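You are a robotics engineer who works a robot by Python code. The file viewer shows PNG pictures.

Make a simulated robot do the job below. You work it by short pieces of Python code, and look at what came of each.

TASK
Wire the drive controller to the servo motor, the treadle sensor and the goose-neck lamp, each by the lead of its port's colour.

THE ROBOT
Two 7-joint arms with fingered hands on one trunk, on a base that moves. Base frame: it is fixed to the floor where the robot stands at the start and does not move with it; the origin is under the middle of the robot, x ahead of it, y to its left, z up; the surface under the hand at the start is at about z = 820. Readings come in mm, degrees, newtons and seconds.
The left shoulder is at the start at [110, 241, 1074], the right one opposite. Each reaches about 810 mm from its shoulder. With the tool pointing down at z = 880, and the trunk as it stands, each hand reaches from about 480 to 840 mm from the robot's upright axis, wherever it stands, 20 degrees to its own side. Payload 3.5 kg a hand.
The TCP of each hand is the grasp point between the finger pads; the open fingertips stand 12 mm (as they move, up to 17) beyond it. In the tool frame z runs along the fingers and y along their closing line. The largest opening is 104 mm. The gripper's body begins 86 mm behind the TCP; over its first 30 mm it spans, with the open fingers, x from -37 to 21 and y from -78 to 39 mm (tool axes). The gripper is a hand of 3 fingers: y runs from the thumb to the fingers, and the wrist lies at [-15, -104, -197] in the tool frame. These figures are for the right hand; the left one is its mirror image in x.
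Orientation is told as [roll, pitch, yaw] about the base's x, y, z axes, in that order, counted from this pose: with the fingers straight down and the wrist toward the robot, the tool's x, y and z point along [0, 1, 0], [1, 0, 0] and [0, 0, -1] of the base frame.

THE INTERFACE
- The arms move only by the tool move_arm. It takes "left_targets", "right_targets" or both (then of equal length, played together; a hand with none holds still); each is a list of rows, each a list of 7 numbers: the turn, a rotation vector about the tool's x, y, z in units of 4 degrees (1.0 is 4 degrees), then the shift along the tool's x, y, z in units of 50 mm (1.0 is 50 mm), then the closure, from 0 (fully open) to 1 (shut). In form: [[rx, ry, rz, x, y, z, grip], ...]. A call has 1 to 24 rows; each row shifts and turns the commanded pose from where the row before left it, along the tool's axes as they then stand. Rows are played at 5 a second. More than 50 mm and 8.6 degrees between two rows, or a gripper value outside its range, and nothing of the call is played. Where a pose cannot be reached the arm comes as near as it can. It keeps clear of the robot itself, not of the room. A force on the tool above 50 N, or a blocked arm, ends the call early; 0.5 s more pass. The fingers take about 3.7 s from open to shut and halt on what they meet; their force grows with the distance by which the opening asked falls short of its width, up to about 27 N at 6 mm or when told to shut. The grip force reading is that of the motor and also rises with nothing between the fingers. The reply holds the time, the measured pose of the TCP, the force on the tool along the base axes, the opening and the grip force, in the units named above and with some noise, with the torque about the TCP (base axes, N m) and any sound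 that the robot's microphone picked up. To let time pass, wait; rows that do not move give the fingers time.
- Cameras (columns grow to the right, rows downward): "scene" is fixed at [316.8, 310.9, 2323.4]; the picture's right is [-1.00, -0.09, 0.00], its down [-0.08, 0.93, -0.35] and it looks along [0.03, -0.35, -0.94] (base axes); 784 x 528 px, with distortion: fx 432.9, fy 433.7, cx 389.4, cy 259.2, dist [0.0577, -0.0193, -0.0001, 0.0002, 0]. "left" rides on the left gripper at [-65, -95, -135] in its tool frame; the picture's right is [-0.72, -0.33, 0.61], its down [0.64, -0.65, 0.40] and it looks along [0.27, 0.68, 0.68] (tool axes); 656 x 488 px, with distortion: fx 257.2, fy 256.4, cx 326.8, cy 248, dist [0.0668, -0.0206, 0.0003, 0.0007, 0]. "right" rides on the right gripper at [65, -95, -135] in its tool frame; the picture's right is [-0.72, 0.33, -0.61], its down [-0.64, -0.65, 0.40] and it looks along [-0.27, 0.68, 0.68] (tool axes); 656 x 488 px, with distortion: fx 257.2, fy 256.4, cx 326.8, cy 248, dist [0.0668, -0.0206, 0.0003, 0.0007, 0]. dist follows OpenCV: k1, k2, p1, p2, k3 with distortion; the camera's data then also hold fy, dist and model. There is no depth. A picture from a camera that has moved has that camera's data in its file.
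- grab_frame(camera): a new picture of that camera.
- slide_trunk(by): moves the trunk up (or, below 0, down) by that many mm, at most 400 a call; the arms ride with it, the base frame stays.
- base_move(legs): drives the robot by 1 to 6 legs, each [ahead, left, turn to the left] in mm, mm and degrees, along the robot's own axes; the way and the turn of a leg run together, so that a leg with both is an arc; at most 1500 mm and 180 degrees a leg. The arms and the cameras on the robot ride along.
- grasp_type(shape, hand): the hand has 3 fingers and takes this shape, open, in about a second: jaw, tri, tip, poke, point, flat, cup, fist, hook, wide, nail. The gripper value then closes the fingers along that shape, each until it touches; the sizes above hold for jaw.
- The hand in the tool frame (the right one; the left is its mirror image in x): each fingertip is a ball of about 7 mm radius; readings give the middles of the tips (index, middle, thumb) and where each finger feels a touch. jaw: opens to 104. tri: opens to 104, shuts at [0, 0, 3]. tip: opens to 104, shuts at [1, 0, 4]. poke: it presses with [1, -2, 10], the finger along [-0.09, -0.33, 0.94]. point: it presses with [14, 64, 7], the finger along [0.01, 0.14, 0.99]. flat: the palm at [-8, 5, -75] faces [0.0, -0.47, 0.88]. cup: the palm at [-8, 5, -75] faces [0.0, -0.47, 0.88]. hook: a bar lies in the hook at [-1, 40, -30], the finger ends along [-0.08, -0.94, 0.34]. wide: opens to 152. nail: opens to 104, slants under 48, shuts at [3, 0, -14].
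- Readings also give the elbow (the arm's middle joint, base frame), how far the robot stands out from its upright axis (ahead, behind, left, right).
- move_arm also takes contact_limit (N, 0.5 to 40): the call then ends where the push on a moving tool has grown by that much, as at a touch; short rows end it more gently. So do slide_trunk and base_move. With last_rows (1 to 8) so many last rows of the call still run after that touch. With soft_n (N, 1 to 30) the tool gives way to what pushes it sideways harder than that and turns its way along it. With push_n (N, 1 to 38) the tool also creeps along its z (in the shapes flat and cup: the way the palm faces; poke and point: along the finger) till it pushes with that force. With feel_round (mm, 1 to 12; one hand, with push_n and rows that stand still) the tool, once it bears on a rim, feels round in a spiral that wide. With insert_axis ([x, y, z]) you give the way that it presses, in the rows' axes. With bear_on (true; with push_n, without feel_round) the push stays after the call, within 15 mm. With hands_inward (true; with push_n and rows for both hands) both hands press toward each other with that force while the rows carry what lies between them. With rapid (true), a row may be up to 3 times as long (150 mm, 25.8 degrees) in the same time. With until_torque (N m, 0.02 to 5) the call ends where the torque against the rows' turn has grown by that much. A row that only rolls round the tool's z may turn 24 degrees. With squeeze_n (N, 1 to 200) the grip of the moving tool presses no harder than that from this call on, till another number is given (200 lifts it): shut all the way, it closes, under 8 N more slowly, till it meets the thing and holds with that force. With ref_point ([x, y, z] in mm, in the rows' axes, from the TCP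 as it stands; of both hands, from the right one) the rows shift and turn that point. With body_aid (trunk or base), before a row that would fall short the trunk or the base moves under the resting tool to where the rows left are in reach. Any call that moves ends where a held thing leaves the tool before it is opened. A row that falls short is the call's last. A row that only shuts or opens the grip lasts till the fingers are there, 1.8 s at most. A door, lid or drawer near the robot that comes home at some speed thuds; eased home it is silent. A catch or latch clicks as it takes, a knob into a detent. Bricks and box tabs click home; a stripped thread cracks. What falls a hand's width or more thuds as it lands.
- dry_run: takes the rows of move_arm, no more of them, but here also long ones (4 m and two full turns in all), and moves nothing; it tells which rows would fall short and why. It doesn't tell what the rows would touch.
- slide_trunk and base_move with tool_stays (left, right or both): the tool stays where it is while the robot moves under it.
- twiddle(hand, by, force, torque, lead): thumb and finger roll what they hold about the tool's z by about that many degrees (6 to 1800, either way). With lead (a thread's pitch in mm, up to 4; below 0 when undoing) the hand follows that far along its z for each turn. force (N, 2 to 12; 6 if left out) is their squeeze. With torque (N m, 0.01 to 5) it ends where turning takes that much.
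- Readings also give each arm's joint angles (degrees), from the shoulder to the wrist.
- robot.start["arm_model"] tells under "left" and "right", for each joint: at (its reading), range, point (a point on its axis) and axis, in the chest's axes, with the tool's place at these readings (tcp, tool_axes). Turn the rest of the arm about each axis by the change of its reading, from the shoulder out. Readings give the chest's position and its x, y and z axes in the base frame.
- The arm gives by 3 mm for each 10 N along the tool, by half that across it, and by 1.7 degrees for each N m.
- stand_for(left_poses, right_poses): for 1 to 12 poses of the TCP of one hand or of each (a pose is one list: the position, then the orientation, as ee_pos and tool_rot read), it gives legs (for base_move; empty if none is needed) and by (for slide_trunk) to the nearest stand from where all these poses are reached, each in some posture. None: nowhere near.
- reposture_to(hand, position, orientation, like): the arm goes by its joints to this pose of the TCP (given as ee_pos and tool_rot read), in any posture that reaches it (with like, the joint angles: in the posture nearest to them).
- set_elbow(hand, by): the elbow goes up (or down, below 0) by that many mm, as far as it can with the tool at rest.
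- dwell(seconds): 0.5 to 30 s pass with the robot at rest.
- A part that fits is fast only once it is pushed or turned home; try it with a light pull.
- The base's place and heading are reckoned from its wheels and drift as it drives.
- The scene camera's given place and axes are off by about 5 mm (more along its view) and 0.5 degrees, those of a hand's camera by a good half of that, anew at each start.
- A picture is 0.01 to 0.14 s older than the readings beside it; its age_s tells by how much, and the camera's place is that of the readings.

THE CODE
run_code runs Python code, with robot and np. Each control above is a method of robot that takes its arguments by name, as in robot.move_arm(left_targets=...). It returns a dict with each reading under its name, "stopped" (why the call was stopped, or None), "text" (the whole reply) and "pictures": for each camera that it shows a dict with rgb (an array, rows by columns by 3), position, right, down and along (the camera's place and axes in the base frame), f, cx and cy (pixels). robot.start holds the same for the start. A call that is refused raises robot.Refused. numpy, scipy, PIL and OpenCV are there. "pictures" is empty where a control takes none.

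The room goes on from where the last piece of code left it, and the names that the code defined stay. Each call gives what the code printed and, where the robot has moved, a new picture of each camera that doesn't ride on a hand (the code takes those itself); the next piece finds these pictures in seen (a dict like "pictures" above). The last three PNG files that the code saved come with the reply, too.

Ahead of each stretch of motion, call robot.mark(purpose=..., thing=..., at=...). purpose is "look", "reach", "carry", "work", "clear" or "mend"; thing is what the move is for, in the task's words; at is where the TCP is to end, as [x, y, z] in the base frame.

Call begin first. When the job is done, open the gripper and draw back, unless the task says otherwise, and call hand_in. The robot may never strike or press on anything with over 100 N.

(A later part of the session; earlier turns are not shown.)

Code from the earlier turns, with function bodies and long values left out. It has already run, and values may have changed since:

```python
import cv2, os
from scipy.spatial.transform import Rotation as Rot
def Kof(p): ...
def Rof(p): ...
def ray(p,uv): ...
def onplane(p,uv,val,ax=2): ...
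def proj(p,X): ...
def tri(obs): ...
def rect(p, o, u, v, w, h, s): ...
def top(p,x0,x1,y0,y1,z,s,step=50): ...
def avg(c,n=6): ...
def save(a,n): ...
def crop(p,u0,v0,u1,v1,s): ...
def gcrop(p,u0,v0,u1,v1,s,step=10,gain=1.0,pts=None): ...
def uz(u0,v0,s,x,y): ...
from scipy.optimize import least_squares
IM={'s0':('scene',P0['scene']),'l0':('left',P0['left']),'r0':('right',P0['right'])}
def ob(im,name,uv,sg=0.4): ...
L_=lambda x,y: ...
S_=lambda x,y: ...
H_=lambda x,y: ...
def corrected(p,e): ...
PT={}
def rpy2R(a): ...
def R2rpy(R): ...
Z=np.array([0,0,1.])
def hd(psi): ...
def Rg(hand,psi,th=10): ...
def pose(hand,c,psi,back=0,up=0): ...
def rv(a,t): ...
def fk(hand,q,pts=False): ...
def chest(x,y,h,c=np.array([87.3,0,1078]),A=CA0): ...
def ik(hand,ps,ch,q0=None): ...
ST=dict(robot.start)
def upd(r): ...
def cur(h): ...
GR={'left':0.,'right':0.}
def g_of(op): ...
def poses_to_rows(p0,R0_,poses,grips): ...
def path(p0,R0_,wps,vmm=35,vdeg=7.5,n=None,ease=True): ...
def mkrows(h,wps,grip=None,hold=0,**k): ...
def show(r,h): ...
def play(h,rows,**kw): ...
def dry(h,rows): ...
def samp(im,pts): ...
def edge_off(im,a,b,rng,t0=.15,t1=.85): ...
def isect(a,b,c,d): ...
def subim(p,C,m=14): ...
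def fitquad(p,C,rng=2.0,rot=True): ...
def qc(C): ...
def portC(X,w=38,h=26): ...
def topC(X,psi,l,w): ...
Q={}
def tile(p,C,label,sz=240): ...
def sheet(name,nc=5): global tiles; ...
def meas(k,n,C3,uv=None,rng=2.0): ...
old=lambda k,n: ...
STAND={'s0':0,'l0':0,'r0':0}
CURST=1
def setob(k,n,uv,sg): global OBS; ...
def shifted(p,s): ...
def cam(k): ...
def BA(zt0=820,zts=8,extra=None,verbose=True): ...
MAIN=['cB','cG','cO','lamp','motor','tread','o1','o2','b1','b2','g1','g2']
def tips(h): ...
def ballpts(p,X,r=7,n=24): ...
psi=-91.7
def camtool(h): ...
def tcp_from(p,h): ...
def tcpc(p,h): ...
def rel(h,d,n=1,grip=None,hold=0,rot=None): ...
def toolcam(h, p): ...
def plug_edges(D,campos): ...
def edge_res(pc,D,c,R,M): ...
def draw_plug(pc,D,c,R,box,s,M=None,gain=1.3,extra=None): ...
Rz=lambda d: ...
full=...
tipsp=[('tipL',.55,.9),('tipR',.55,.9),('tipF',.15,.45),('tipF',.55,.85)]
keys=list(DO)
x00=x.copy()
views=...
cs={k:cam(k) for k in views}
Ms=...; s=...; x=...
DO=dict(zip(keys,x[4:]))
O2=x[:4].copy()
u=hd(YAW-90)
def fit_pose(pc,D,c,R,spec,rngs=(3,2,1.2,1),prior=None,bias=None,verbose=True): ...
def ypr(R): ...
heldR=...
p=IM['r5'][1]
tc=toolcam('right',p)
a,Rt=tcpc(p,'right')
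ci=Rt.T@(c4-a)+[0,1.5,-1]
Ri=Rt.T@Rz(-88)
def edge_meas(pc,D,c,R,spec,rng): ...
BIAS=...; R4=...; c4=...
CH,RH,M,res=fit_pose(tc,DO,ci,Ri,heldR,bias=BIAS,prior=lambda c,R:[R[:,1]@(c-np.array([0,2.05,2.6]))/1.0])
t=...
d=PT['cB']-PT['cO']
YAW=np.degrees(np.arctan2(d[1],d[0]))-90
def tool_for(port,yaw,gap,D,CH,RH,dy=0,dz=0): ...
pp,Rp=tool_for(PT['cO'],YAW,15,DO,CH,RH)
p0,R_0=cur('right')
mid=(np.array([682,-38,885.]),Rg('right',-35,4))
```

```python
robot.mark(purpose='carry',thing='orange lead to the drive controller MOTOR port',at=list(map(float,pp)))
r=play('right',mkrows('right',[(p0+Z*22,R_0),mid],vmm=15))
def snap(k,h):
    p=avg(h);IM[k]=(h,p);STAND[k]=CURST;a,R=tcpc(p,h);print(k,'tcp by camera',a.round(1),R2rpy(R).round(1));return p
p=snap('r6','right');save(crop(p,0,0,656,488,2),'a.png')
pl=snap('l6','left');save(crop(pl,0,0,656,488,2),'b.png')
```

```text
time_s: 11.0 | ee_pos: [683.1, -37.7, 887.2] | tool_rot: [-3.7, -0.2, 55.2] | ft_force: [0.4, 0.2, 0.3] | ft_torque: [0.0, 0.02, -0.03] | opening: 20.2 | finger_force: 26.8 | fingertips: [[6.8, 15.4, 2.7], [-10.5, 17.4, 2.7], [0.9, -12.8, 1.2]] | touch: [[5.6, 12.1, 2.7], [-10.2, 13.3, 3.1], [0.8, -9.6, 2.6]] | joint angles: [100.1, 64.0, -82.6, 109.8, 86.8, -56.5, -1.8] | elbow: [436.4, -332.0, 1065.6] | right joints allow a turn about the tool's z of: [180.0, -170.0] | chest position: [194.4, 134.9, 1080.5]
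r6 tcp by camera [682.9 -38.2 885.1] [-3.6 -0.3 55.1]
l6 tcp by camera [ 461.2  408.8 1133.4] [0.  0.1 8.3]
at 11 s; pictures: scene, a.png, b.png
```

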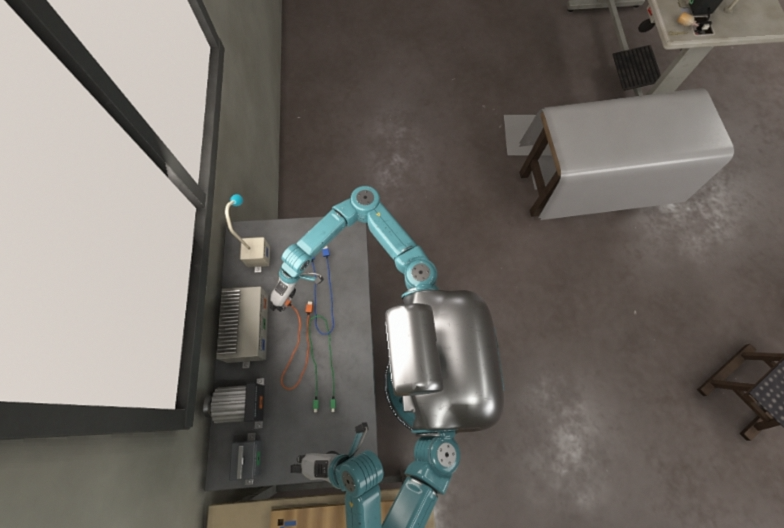

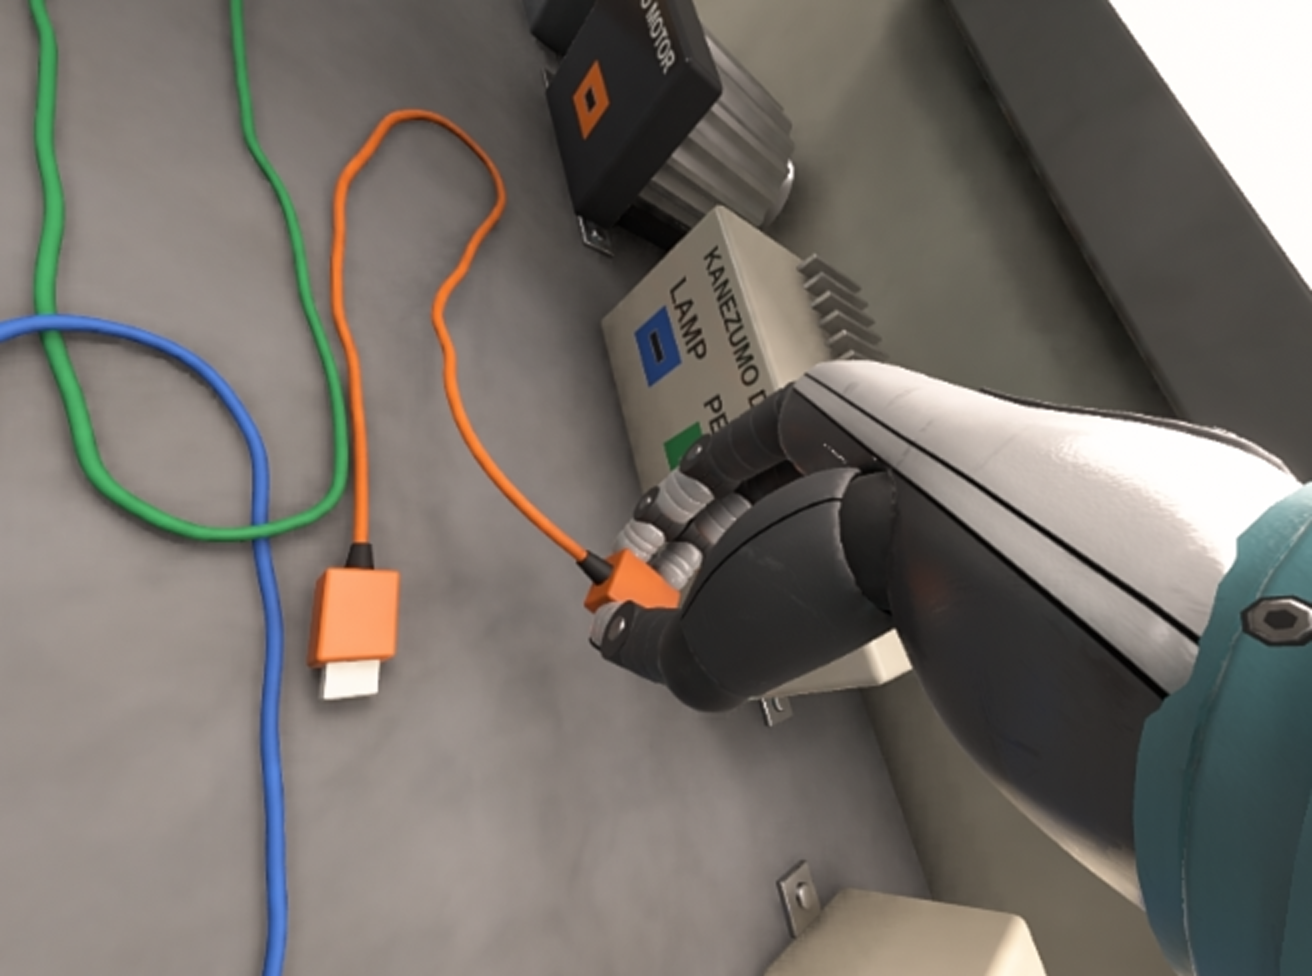

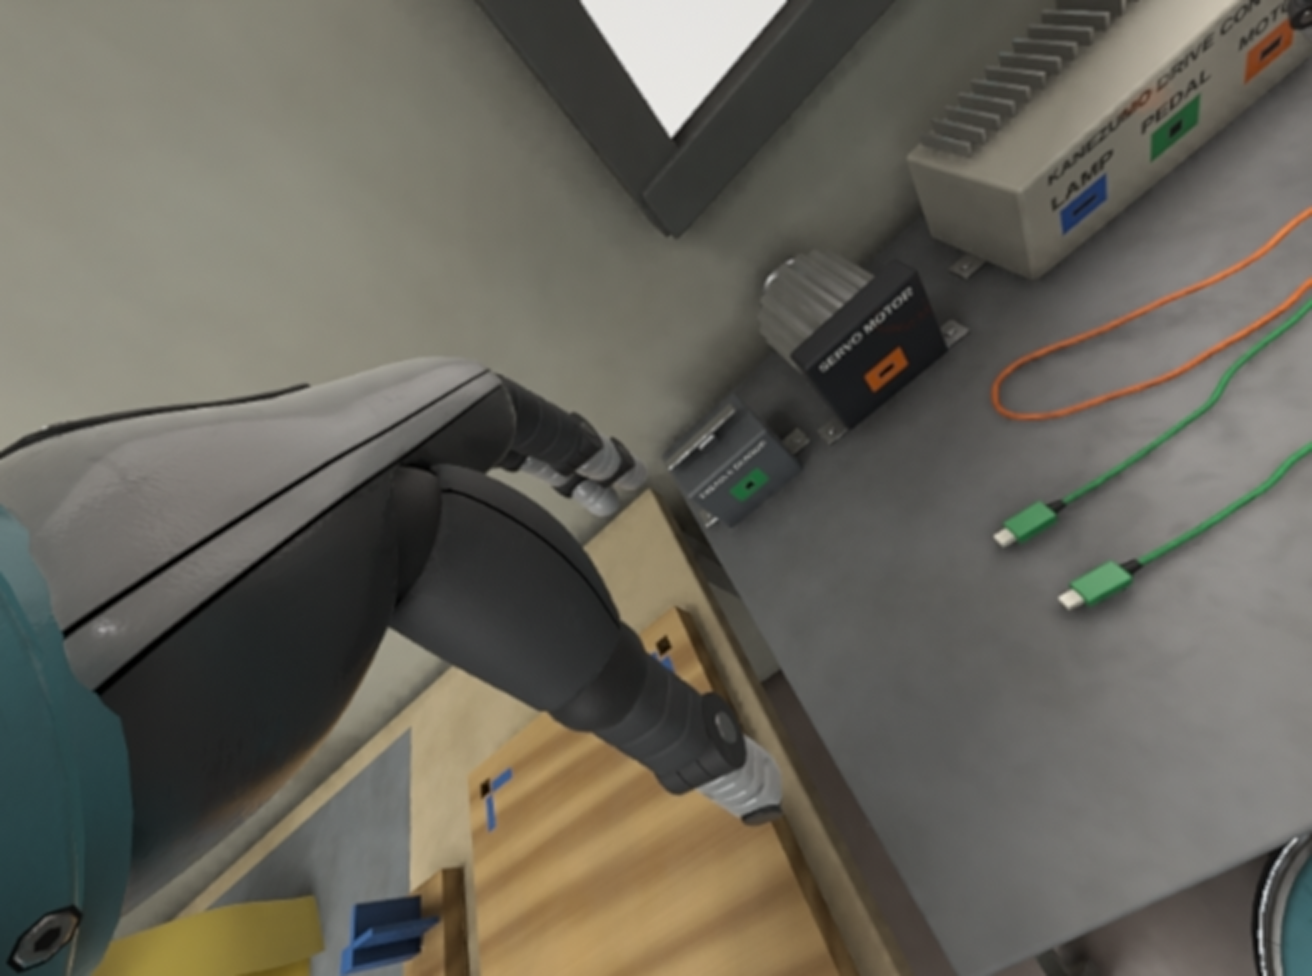

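```python
import inspect
for n in ['cB','motor']:
    uv=qc(meas('r6',n,portC(PT[n],36,26),rng=3));print(n,uv-proj(cam('r6'),PT[n]));setob('r6',n,uv,.15)
uv=qc(meas('r6','o2',topC(PT['o2'],psi,27.3,20.4),rng=2.5));print('o2',uv-proj(cam('r6'),PT['o2']))
X=np.array([onplane(cam('r6'),c,PT['o2'][2]) for c in Q['r6','o2']]);a_=(X[0]+X[1]-X[2]-X[3])/2;print(np.degrees(np.arctan2(a_[1],a_[0])),X.mean(0))
setob('r6','ltab',H_(802,895),.9);setob('r6','mtab',H_(596,235),.6);setob('r6','cBL',H_(600,322),.8)
sheet('b.png',3)
def ex(X,zt):
    return np.r_[[(X[n][2]-X['cG'][2])/.15 for n in ['cB','cO']],[(X[n][2]-X['cG'][2])/.5 for n in ['lamp','motor','tread']],(X['cB']+X['cO']-2*X['cG'])/.1]
zt=BA(820.2,.6,extra=ex,verbose=MAIN)
p=IM['r6'][1];tc=toolcam('right',p);a,Rt=tcpc(p,'right');CH5,RH5=CH,RH
CH,RH,M,res=fit_pose(tc,DO,CH,RH,heldR,bias=BIAS,prior=lambda c,R:[R[:,1]@(c-np.array([0,1.7,2.6]))/1.0])
print('tool',CH.round(1),CH5.round(1),ypr(RH5.T@RH))
save(draw_plug(tc,DO,CH,RH,(270,250,370,335),10,M),'a.png')
```

```text
cB [[-1.94615681 -0.39047464]]
motor [[-1.7424153  -0.69866198]]
o2 [[-2.25026575  0.38503331]]
-88.32597098424694 [616.78695101 -34.30989292 832.94768654]
scene [-0.33  0.45  0.21  1.57 -1.07  3.36] [0.13 0.14 0.17 3.75 3.67 3.05]
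left [-0.28 -0.04  0.14  1.52  1.81  3.34] [0.15 0.11 0.11 1.31 1.2  1.27]
right [-0.2   0.16 -0.05  0.51  2.65  3.56] [0.09 0.09 0.11 0.6  0.56 0.7 ]
zt 820.4 0.6 cost 60.1 {0: array([-2.28, -1.6 ,  0.16])}
b1 [ 639.5 -230.3  831.9] [0.8 1.  1.2]
b2 [ 588.8 -249.9  828. ] [2.7 2.1 6.4]
cB [742.7 106.2 860.4] [0.5 0.6 0.7]
cG [753.   36.9 860.4] [0.5 0.6 0.7]
cO [763.3 -32.3 860.4] [0.5 0.6 0.7]
g1 [546.5 276.1 832.9] [1.5 0.9 3.1]
g2 [490.6 269.7 834.3] [1.3 1.  3.1]
lamp [ 791.2 -220.4  860.5] [0.9 0.7 0.8]
motor [716.5 284.3 860. ] [0.9 0.7 0.8]
o1 [673.4 -36.6 833.1] [0.5 0.6 0.9]
o2 [617.2 -35.  833. ] [0.4 0.6 0.8]
tread [692.3 442.9 860.4] [1.3 0.9 0.9]
s0 rms 0.29 [('lTL', [0.1, -1.0])] [ 0. -0.  0.]
l0 rms 0.35 [('cBR', [-0.2, -1.8])] [-0.02  0.05  0.05]
r0 rms 0.31 [] [0.05 0.04 0.01]
r2 rms 0.16 [] [-0.15 -0.04  0.08]
r1 rms 0.37 [] [-0.14 -0.01 -0.09]
l1 rms 0.2 [] [ 0.03 -0.04 -0.04]
r3 rms 0.11 [] [-0.29 -0.05  0.12]
r4 rms 0.1 [] [ 0.28  0.24 -0.08]
r6 rms 0.18 [] [ 0.39 -0.05 -0.04]
sd [0.39 0.64 0.9  2.04 0.71 0.64] res [('topL', 0.29), ('topL', -0.04), ('topB', -0.13), ('topB', -0.2), ('topF', -0.1), ('vL', 0.22), ('vR', 0.69), ('botB', 0.05), ('botR', -0.14), ('coneL', -0.1), ('coneL', -0.14), ('coneR', -0.01), ('coneR', -0.01)]
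tool [-5.1  2.   5.7] [-3.7  2.6  4.7] [ 0.3 -1.   1.1]
at 11 s; pictures: b.png, a.png
```

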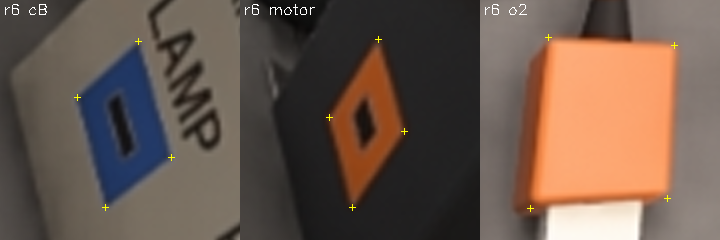

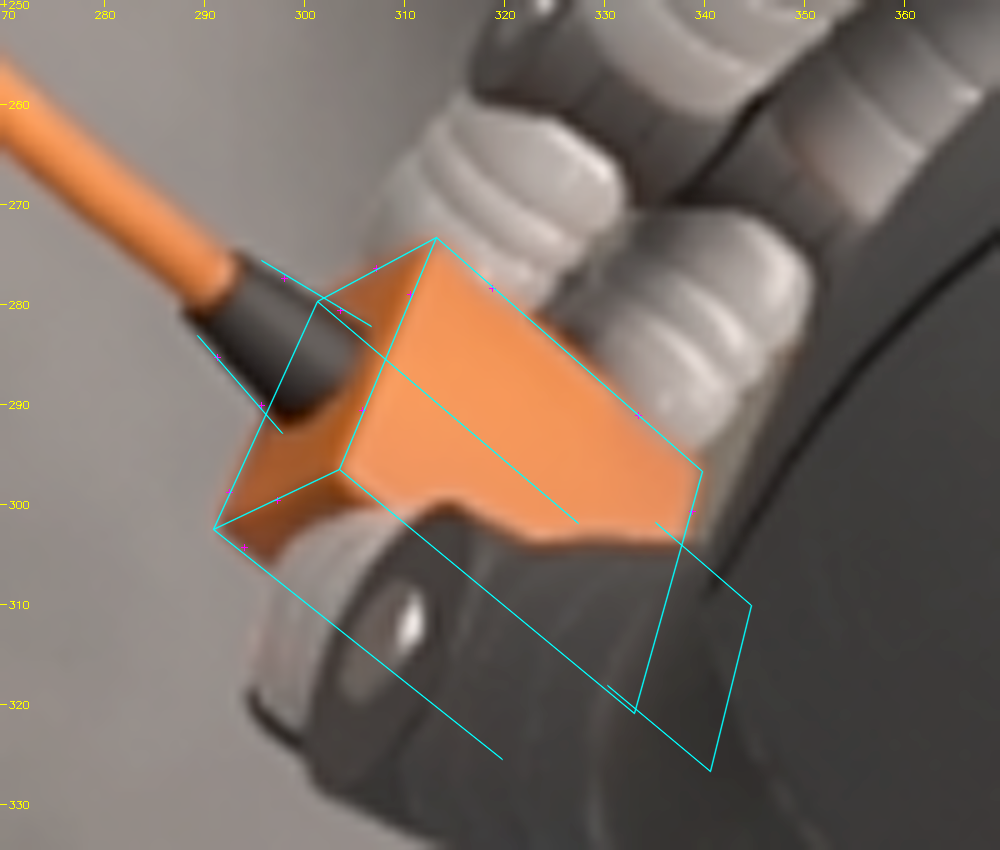

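```python
def cur(h):
    p=robot.grab_frame(camera=h)['pictures'][h];a,R=tcpc(p,h);b,R2=np.array(ST[h+'_ee_pos'],float),rpy2R(ST[h+'_tool_rot'])
    return .65*a+.35*b,Rot.from_matrix([R,R2]).mean().as_matrix()
d=PT['cB']-PT['cO'];YAW=np.degrees(np.arctan2(d[1],d[0]))-90;print('yaw',YAW)
pp,Rp=tool_for(PT['cO'],YAW,6,DO,CH,RH)
r=play('right',mkrows('right',[(pp-hd(YAW)*12+Z*2,Rz(-8)@Rp),(pp,Rp)],vmm=12,hold=1))
def where(h,port,yaw,D,CH,RH,p=None):
    p=p or robot.grab_frame(camera=h)['pictures'][h];o=[]
    for nm,(a,Rt) in (('cam',tcpc(p,h)),('read',(np.array(ST[h+'_ee_pos']),rpy2R(ST[h+'_tool_rot'])))):
        tip=a+Rt@(CH+RH@np.array([D['l']/2+D['tl'],0,0]));e=Rz(yaw).T@(tip-port);o.append(e)
        print('  nose vs port by',nm,e.round(1),'ypr',ypr(Rz(yaw).T@Rt@RH))
    return .65*o[0]+.35*o[1]
p=snap('r7','right');save(crop(p,0,0,656,488,2),'a.png');where('right',PT['cO'],YAW,DO,CH,RH)
pl=snap('l7','left');a,Rt=tcpc(p,'right')
lc=cam('l1');lc['rgb']=pl['rgb']
save(np.hstack([draw_plug(lc,DO,a+Rt@CH,Rt@RH,(600,0,656,56),12),gcrop(lc,600,0,656,56,12,gain=1.3)]),'b.png')
```

```text
yaw 8.454355524522583
time_s: 12.9 | ee_pos: [728.3, -39.3, 863.8] | tool_rot: [-3.1, -4.8, 97.1] | ft_force: [0.0, 0.1, 0.1] | ft_torque: [0.01, 0.02, 0.0] | opening: 19.5 | finger_force: 27.2 | fingertips: [[4.9, 16.2, 3.6], [-9.9, 15.7, 2.8], [2.4, -14.2, 2.5]] | touch: [[5.6, 11.6, 3.2], [-9.6, 12.0, 2.7], [2.3, -9.8, 1.8]] | joint angles: [93.9, 48.2, -75.9, 71.1, 119.5, -75.3, -72.0] | elbow: [493.6, -273.3, 1040.9] | right joints allow a turn about the tool's z of: [230.0, -90.0] | chest position: [194.5, 135.0, 1080.9]
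r7 tcp by camera [728.4 -40.5 864.5] [-3.1 -4.9 97.1]
  nose vs port by cam [-6.3 -0.7 -1.2] ypr [-0.1  0.4  0.2]
  nose vs port by read [-6.2  0.5 -1.9] ypr [-0.1  0.4  0. ]
l7 tcp by camera [ 461.4  408.9 1133.3] [0.1 0.1 8.3]
at 13 s; pictures: scene, a.png, b.png
```

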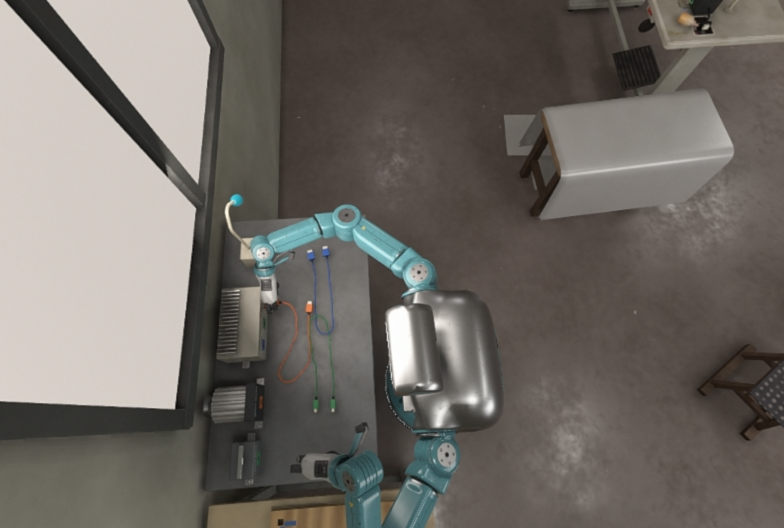

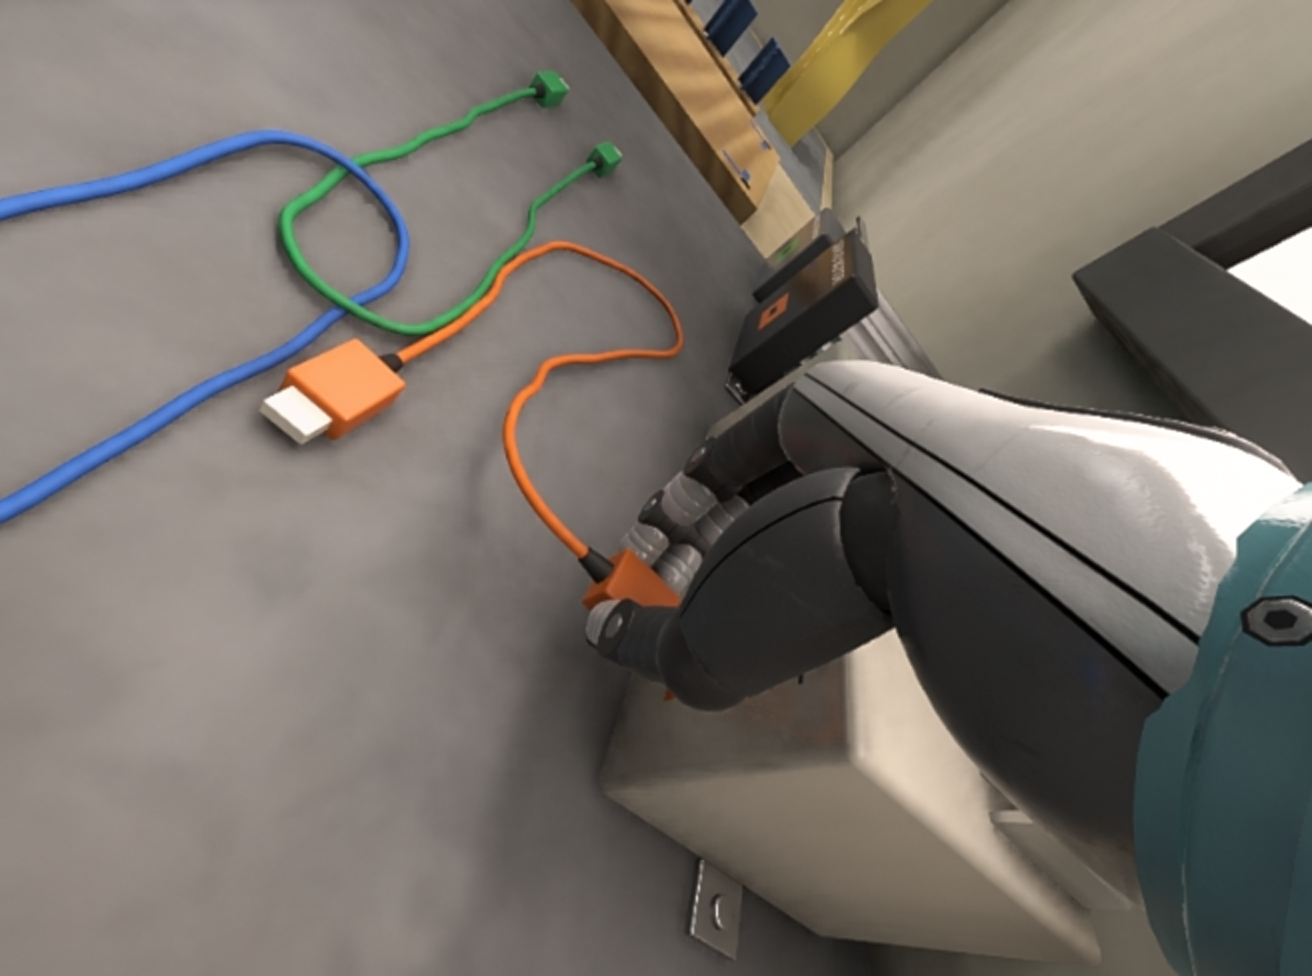

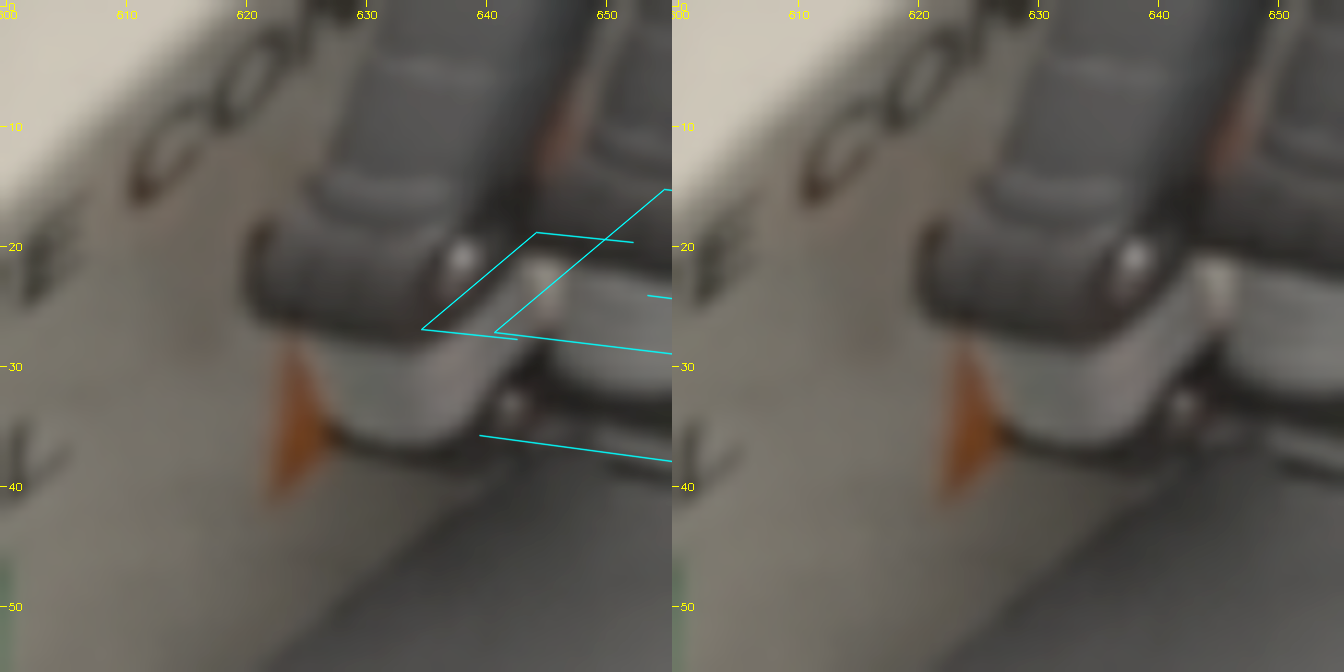

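```python
p=IM['r7'][1];tc=toolcam('right',p);CH6,RH6=CH,RH
CH,RH,M,res=fit_pose(tc,DO,CH,RH,heldR,bias=BIAS,prior=lambda c,R:[R[:,1]@(c-np.array([0,1.1,2.6]))/1.0])
print('tool',CH.round(1),CH6.round(1),ypr(RH6.T@RH))
e=where('right',PT['cO'],YAW,DO,CH,RH)
def outline(X,w=36,h=26,n=8):
    C=portC(X,w,h);return np.vstack([C[i]+(C[(i+1)%4]-C[i])*t for i in range(4) for t in np.arange(n)/n])
pc=cam('r7')
save(draw_plug(tc,DO,CH,RH,(270,255,370,360),10,M,gain=1.6,extra=proj(pc,outline(PT['cO']))),'a.png')
save(gcrop(pc,120,160,215,230,10),'b.png')
uv=qc(meas('r7','motor',portC(PT['motor'],36,26),rng=2));print(uv-proj(pc,PT['motor']));tiles=[]
```

```text
sd [0.41 0.65 0.94 2.54 0.58 0.59] res [('topL', 0.29), ('topL', -0.1), ('topB', -0.21), ('topB', -0.06), ('topF', -0.03), ('vL', 0.22), ('vR', 0.9), ('botB', -0.03), ('botR', 0.03), ('coneL', -0.14), ('coneL', -0.13), ('coneR', 0.05), ('coneR', 0.12)]
tool [-4.7  1.2  5.2] [-5.1  2.   5.7] [-5.3 -0.7 -1.1]
  nose vs port by cam [-6.9 -3.8 -0.5] ypr [-5.4 -0.3 -0.9]
  nose vs port by read [-6.7 -2.6 -1.2] ypr [-5.5 -0.3 -1.1]
[[ 0.2299596  -0.87331719]]
at 13 s; pictures: a.png, b.png
```

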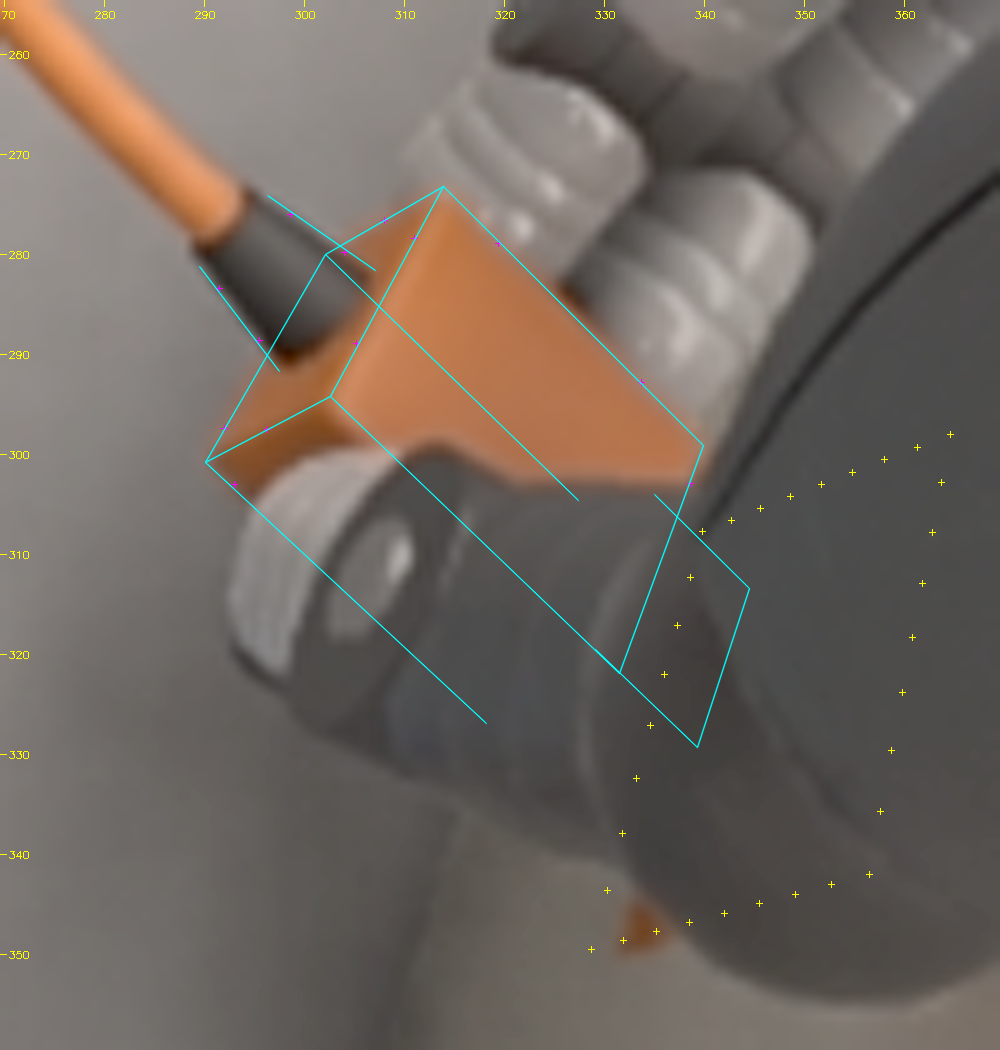

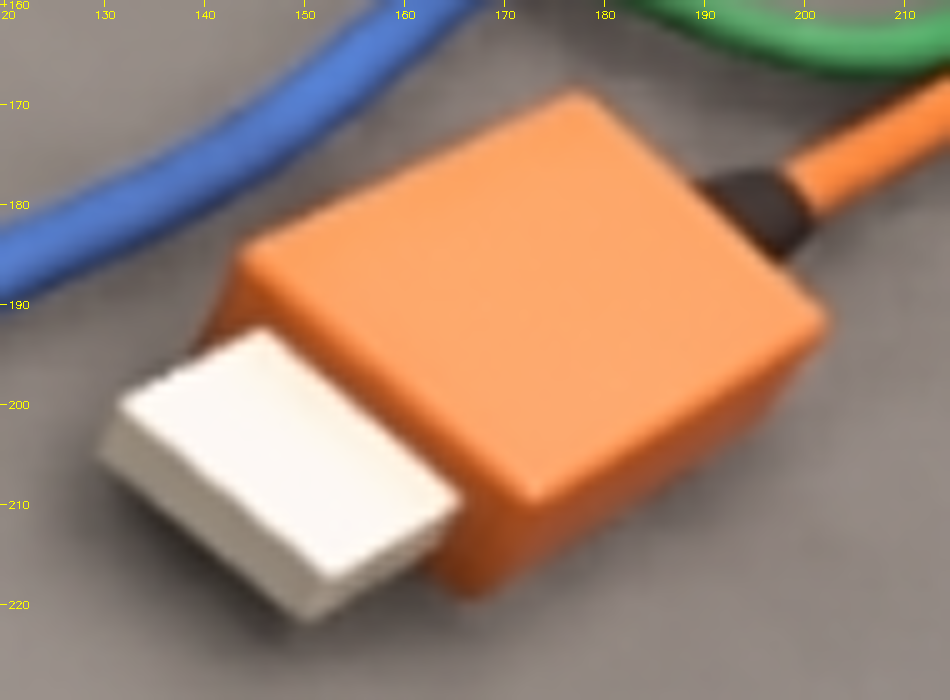

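```python
def port_from_corner(pc,port,uv,ci=2):
    C=portC(port,36,26)[ci];d=ray(pc,uv);o=pc['position'];return port+(o+d*((C-o)@d)-C)
pv=port_from_corner(pc,PT['cO'],[331.3,350.3]);print(Rz(YAW).T@(pv-PT['cO']))
def rows_from_cam(h,p,wps,grip=None,hold=0,**k):
    a,R=tcpc(p,h);ps=path(a,R,wps,**k);ps+=[ps[-1]]*hold
    return poses_to_rows(a,R,ps,[GR[h] if grip is None else grip]*len(ps))
pp,Rp=tool_for(pv,YAW,3,DO,CH,RH)
r=play('right',rows_from_cam('right',p,[(pp,Rp)],n=3,hold=1))
p=snap('r8','right');tc=toolcam('right',p);CH7,RH7=CH,RH
def ymid(h):
    t=np.array(ST[h+'_fingertips']);return (0.62*t[0,1]+0.38*t[1,1]+t[2,1])/2
CH,RH,M,res=fit_pose(tc,DO,CH,RH,heldR,bias=BIAS,prior=lambda c,R:[R[:,1]@(c-np.array([0,ymid('right'),2.6]))/1.0])
print('tool',CH.round(1),CH7.round(1),ypr(RH7.T@RH));e=where('right',pv,YAW,DO,CH,RH);pc=cam('r8')
save(draw_plug(tc,DO,CH,RH,(270,255,370,360),10,M,gain=1.6,extra=proj(pc,outline(pv))),'a.png')
```

```text
[ 1.53342322 -0.02645019  1.18324891]
time_s: 13.9 | ee_pos: [734.2, -37.7, 867.0] | tool_rot: [-3.2, -5.5, 102.9] | ft_force: [-0.6, 0.9, 0.3] | ft_torque: [0.02, 0.0, -0.02] | opening: 19.5 | finger_force: 26.8 | fingertips: [[4.9, 16.2, 3.6], [-9.9, 15.7, 2.8], [1.4, -14.6, 1.9]] | touch: [[4.9, 12.1, 2.6], [-9.8, 12.4, 3.2], [1.0, -9.8, 2.0]] | joint angles: [94.3, 44.3, -75.1, 64.1, 120.8, -81.0, -79.0] | elbow: [502.3, -255.3, 1040.7] | right joints allow a turn about the tool's z of: [250.0, -50.0] | chest position: [194.2, 134.9, 1081.0]
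r8 tcp by camera [733.6 -38.9 866.1] [ -3.2  -5.6 102.7]
sd [0.39 0.61 0.89 2.3  0.62 0.59] res [('topL', 0.32), ('topL', -0.11), ('topB', -0.17), ('topB', -0.07), ('topF', -0.03), ('vL', 0.22), ('vR', 1.06), ('botB', -0.03), ('botR', 0.07), ('coneL', -0.13), ('coneL', -0.16), ('coneR', 0.11), ('coneR', 0.1)]
tool [-4.8  0.7  4.6] [-4.7  1.2  5.2] [ 0.8 -0.1 -0.6]
  nose vs port by cam [-2.9 -0.2  0.6] ypr [ 1.  -0.4 -0.9]
  nose vs port by read [-2.2  1.   1.4] ypr [ 1.1 -0.5 -1. ]
at 14 s; pictures: scene, a.png
```

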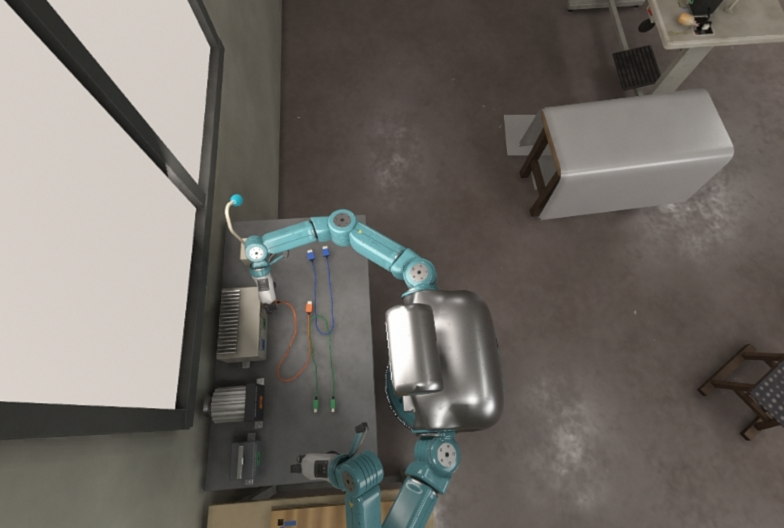

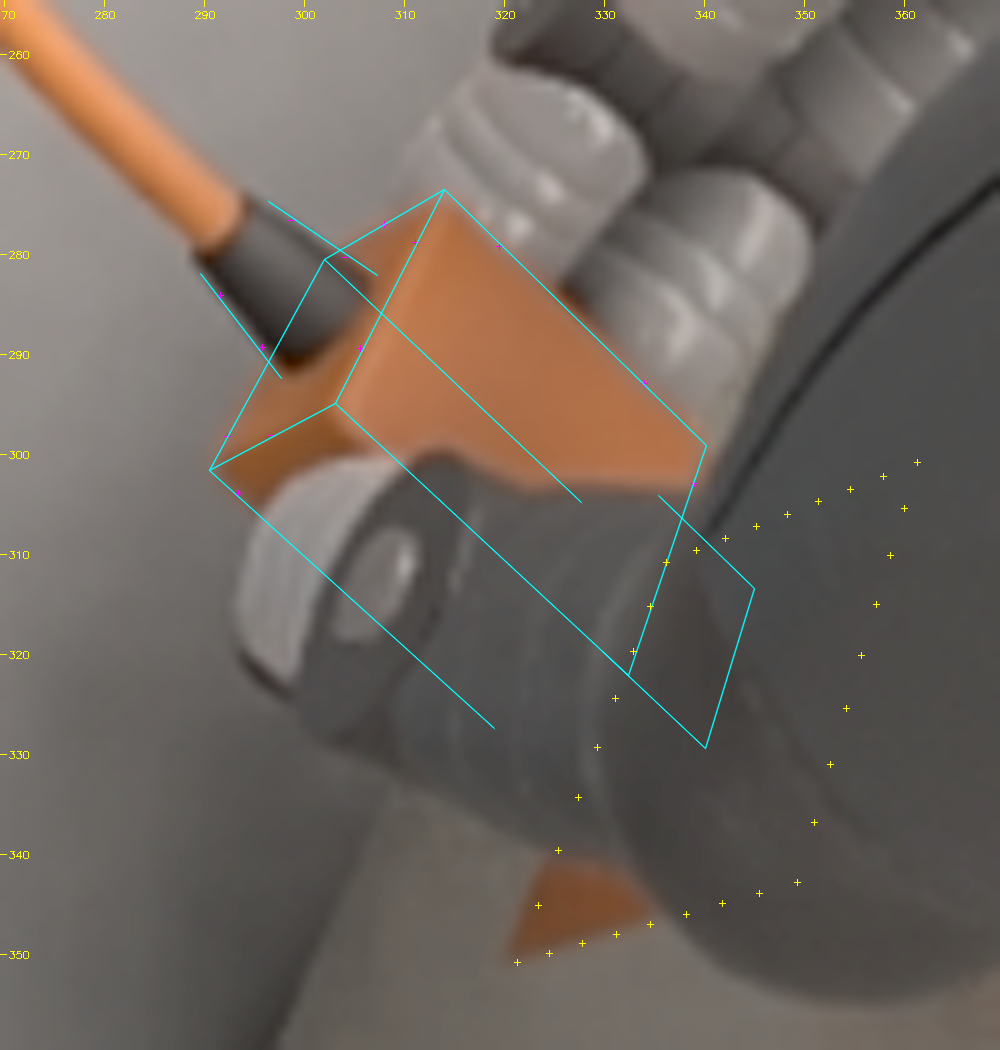

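```python
def find_corner(pc,port,ci=2,la=6,lb=6,rng=3):
    C=portC(port,36,26);c=C[ci];da=C[(ci+1)%4]-c;db=C[ci-1]-c
    q=proj(pc,[c,c+da/np.linalg.norm(da)*la,c+db/np.linalg.norm(db)*lb]);im,lo=subim(pc,q);q=q-lo
    for rg in (rng,2,1):
        L=[]
        for j in (1,2):
            o,n,g=edge_off(im,q[0],q[j],rg,.3,1);L.append((q[0]+o*n,q[j]+o*n))
        q=q+isect(*L[0],*L[1])-q[0]
    return q[0]+lo
uv=find_corner(pc,pv);pv=port_from_corner(pc,PT['cO'],uv);print(uv,Rz(YAW).T@(pv-PT['cO']))
def nose_err(h,p,port,D,CH,RH):
    a,Rt=tcpc(p,h);return Rz(YAW).T@(a+Rt@(CH+RH@np.array([D['l']/2+D['tl'],0,0]))-port),ypr(Rz(YAW).T@Rt@RH)
e,_=nose_err('right',p,pv,DO,CH,RH);print(e)
def steps(h,ds,grip=None):
    R=cur(h)[1];g=GR[h] if grip is None else grip
    return [[0,0,0,*map(float,R.T@Rz(YAW)@np.array(d,float)/50),g] for d in ds]
robot.mark(purpose='work',thing='orange plug into the drive controller MOTOR port',at=list(map(float,pp+hd(YAW)*13)))
r=play('right',steps('right',[[0.3,-e[1],-e[2]]]+[[1.5,0,0]]*5),contact_limit=5)
def check(k,h,port,D,spec,bias,ci=2,la=6,lb=6,box=None,name='a.png',corner=True):
    global CH,RH
    p=snap(k,h);tc=toolcam(h,p);c0,R0_=CH,RH;ym=ymid(h)
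    CH,RH,M,res=fit_pose(tc,D,CH,RH,spec,bias=bias,prior=lambda c,R:[R[:,1]@(c-np.array([0,ym,2.6]))/0.7])
    print('tool',CH.round(1),'moved',(R0_.T@(CH-c0)).round(1),ypr(R0_.T@RH));pc=cam(k)
    print('nose by readings',*[np.round(v,1) for v in nose_err(h,p,port,D,CH,RH)]);pv=port
    if corner:
        uv=find_corner(pc,port,ci,la,lb);pv=port_from_corner(pc,port,uv,ci)
    e,o=nose_err(h,p,pv,D,CH,RH);print('nose by corner',e.round(1))
    save(draw_plug(tc,D,CH,RH,box or ((270,255,370,360) if h=='right' else (285,255,385,360)),9,M,gain=1.6,extra=proj(pc,outline(pv))),name)
    return p,pv,e
p,pv,e=check('r9','right',PT['cO'],DO,heldR,BIAS)
```

```text
[319.70260553 350.98986999] [ 0.98674488 -0.40235528  0.37835954]
[-2.38260594  0.16298862  1.36348705]
time_s: 15.7 | ee_pos: [737.2, -37.5, 866.3] | tool_rot: [-3.0, -5.4, 102.7] | ft_force: [-2.3, -1.5, -0.4] | ft_torque: [-0.04, 0.0, -0.03] | opening: 19.5 | finger_force: 26.9 | fingertips: [[4.9, 16.2, 3.6], [-9.9, 15.7, 2.8], [1.4, -14.6, 1.9]] | touch: [[5.2, 12.4, 3.3], [-10.1, 11.6, 3.3], [1.2, -9.0, 2.0]] | joint angles: [94.3, 43.4, -74.9, 62.4, 120.5, -81.5, -79.6] | elbow: [504.9, -252.6, 1039.2] | right joints allow a turn about the tool's z of: [250.0, -40.0] | chest position: [194.0, 134.9, 1081.0] | stopped in row 6 (right hand): the force on the tool changed by as much as was asked; the commanded pose now lies on the row's line, as far along as the tool got
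r9 tcp by camera [736.7 -37.3 865.7] [ -3.2  -5.6 102.8]
sd [0.39 0.6  0.89 2.53 0.67 0.58] res [('topL', 0.2), ('topL', -0.11), ('topB', -0.3), ('topB', -0.01), ('topF', 0.02), ('vL', 0.23), ('vR', 0.91), ('botB', -0.11), ('botR', 0.12), ('coneL', -0.17), ('coneL', -0.15), ('coneR', 0.13), ('coneR', 0.18)]
tool [-4.5  0.7  4.5] moved [-0.3 -0.1  0. ] [-0.3  0.5 -1.1]
nose by readings [1.6 0.7 1.1] [ 0.7  0.1 -2. ]
nose by corner [ 1.  -0.1  0.2]
at 16 s; pictures: scene, a.png
```

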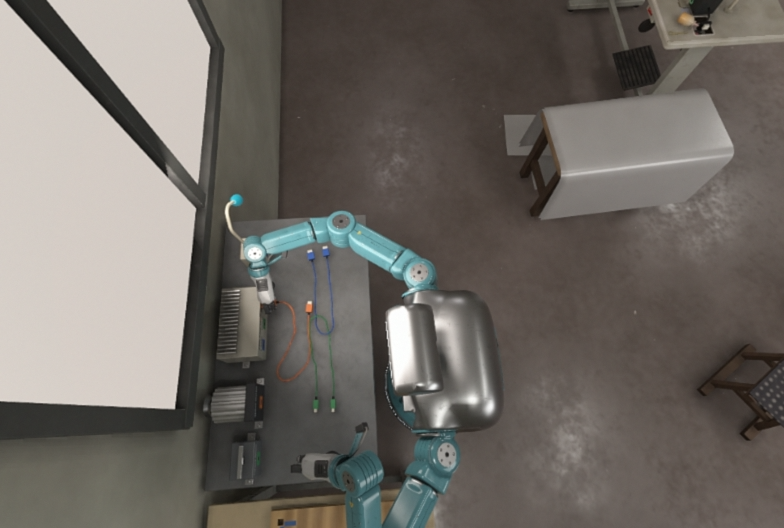

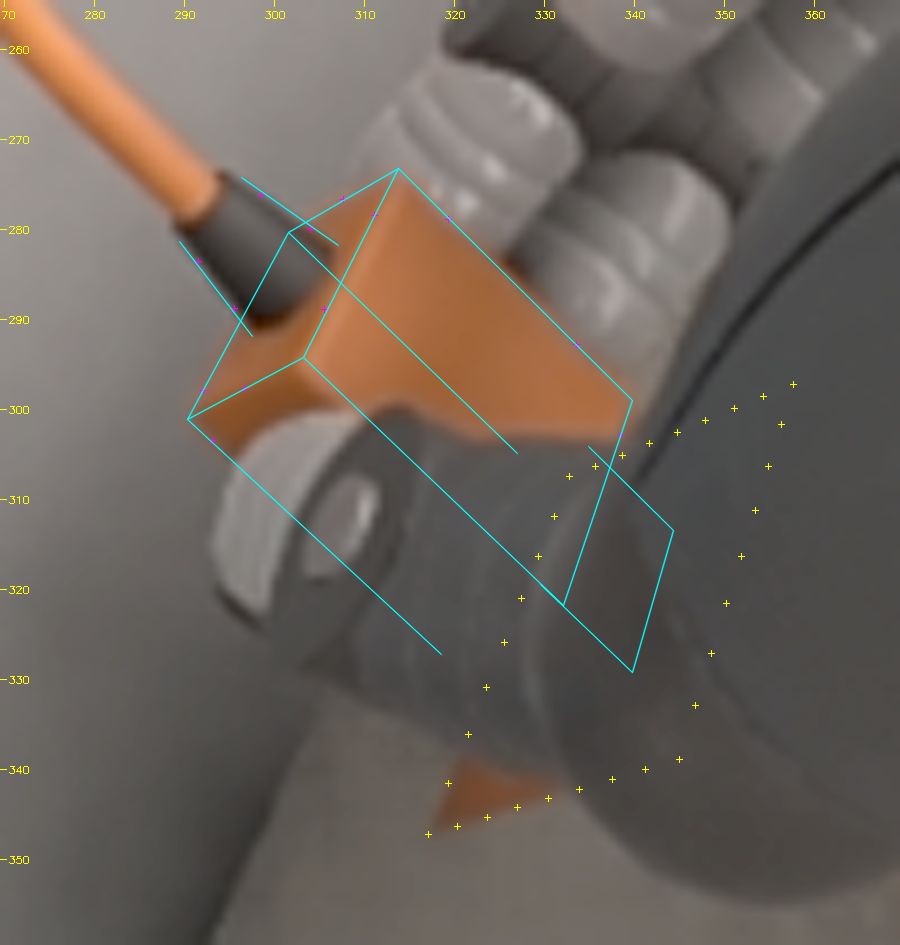

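```python
def axis(h): return [float(v) for v in cur(h)[1].T@hd(YAW)]
r=play('right',[[0,0,0,0,0,0,1.0]]*2,push_n=15,feel_round=3,insert_axis=axis('right'))
p,pv,e=check('r10','right',PT['cO'],DO,heldR,BIAS,corner=False)
save(crop(p,0,0,656,488,2),'b.png')
```

```text
time_s: 32.4 | ee_pos: [742.2, -37.9, 868.2] | tool_rot: [-1.8, -4.0, 105.3] | ft_force: [-8.9, -0.2, 0.0] | mean force: [-5.46, -1.19, -0.4] | ft_torque: [-0.08, 0.03, -0.03] | opening: 20.2 | finger_force: 27.0 | fingertips: [[4.8, 14.6, 3.3], [-11.0, 15.5, 3.3], [0.1, -14.5, 2.4]] | touch: [[5.3, 12.3, 2.7], [-12.1, 12.4, 3.4], [-0.1, -8.5, 2.0]] | joint angles: [94.4, 39.3, -72.3, 55.9, 117.6, -87.3, -82.0] | elbow: [514.6, -232.5, 1037.2] | right joints allow a turn about the tool's z of: [240.0, -30.0] | the right tool went since the first touch: [4.5, -0.4, 1.4] | chest position: [191.8, 135.0, 1079.7]
r10 tcp by camera [741.6 -40.1 868.4] [ -1.7  -4.3 105.3]
sd [0.37 0.56 0.82 2.06 0.63 0.59] res [('topL', 0.41), ('topL', -0.11), ('topB', -0.23), ('topB', -0.02), ('topF', -0.0), ('vL', 0.29), ('vR', 0.44), ('botB', -0.08), ('botR', 0.13), ('coneL', -0.2), ('coneL', -0.14), ('coneR', 0.16), ('coneR', 0.19)]
tool [-4.8  0.2  4.6] moved [ 0.4 -0.5 -0.1] [ 1.6  2.3 -1.3]
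nose by readings [ 6.2 -1.4  2. ] [ 4.8  3.9 -4.7]
nose by corner [ 6.2 -1.4  2. ]
at 32 s; pictures: scene, a.png, b.png
```

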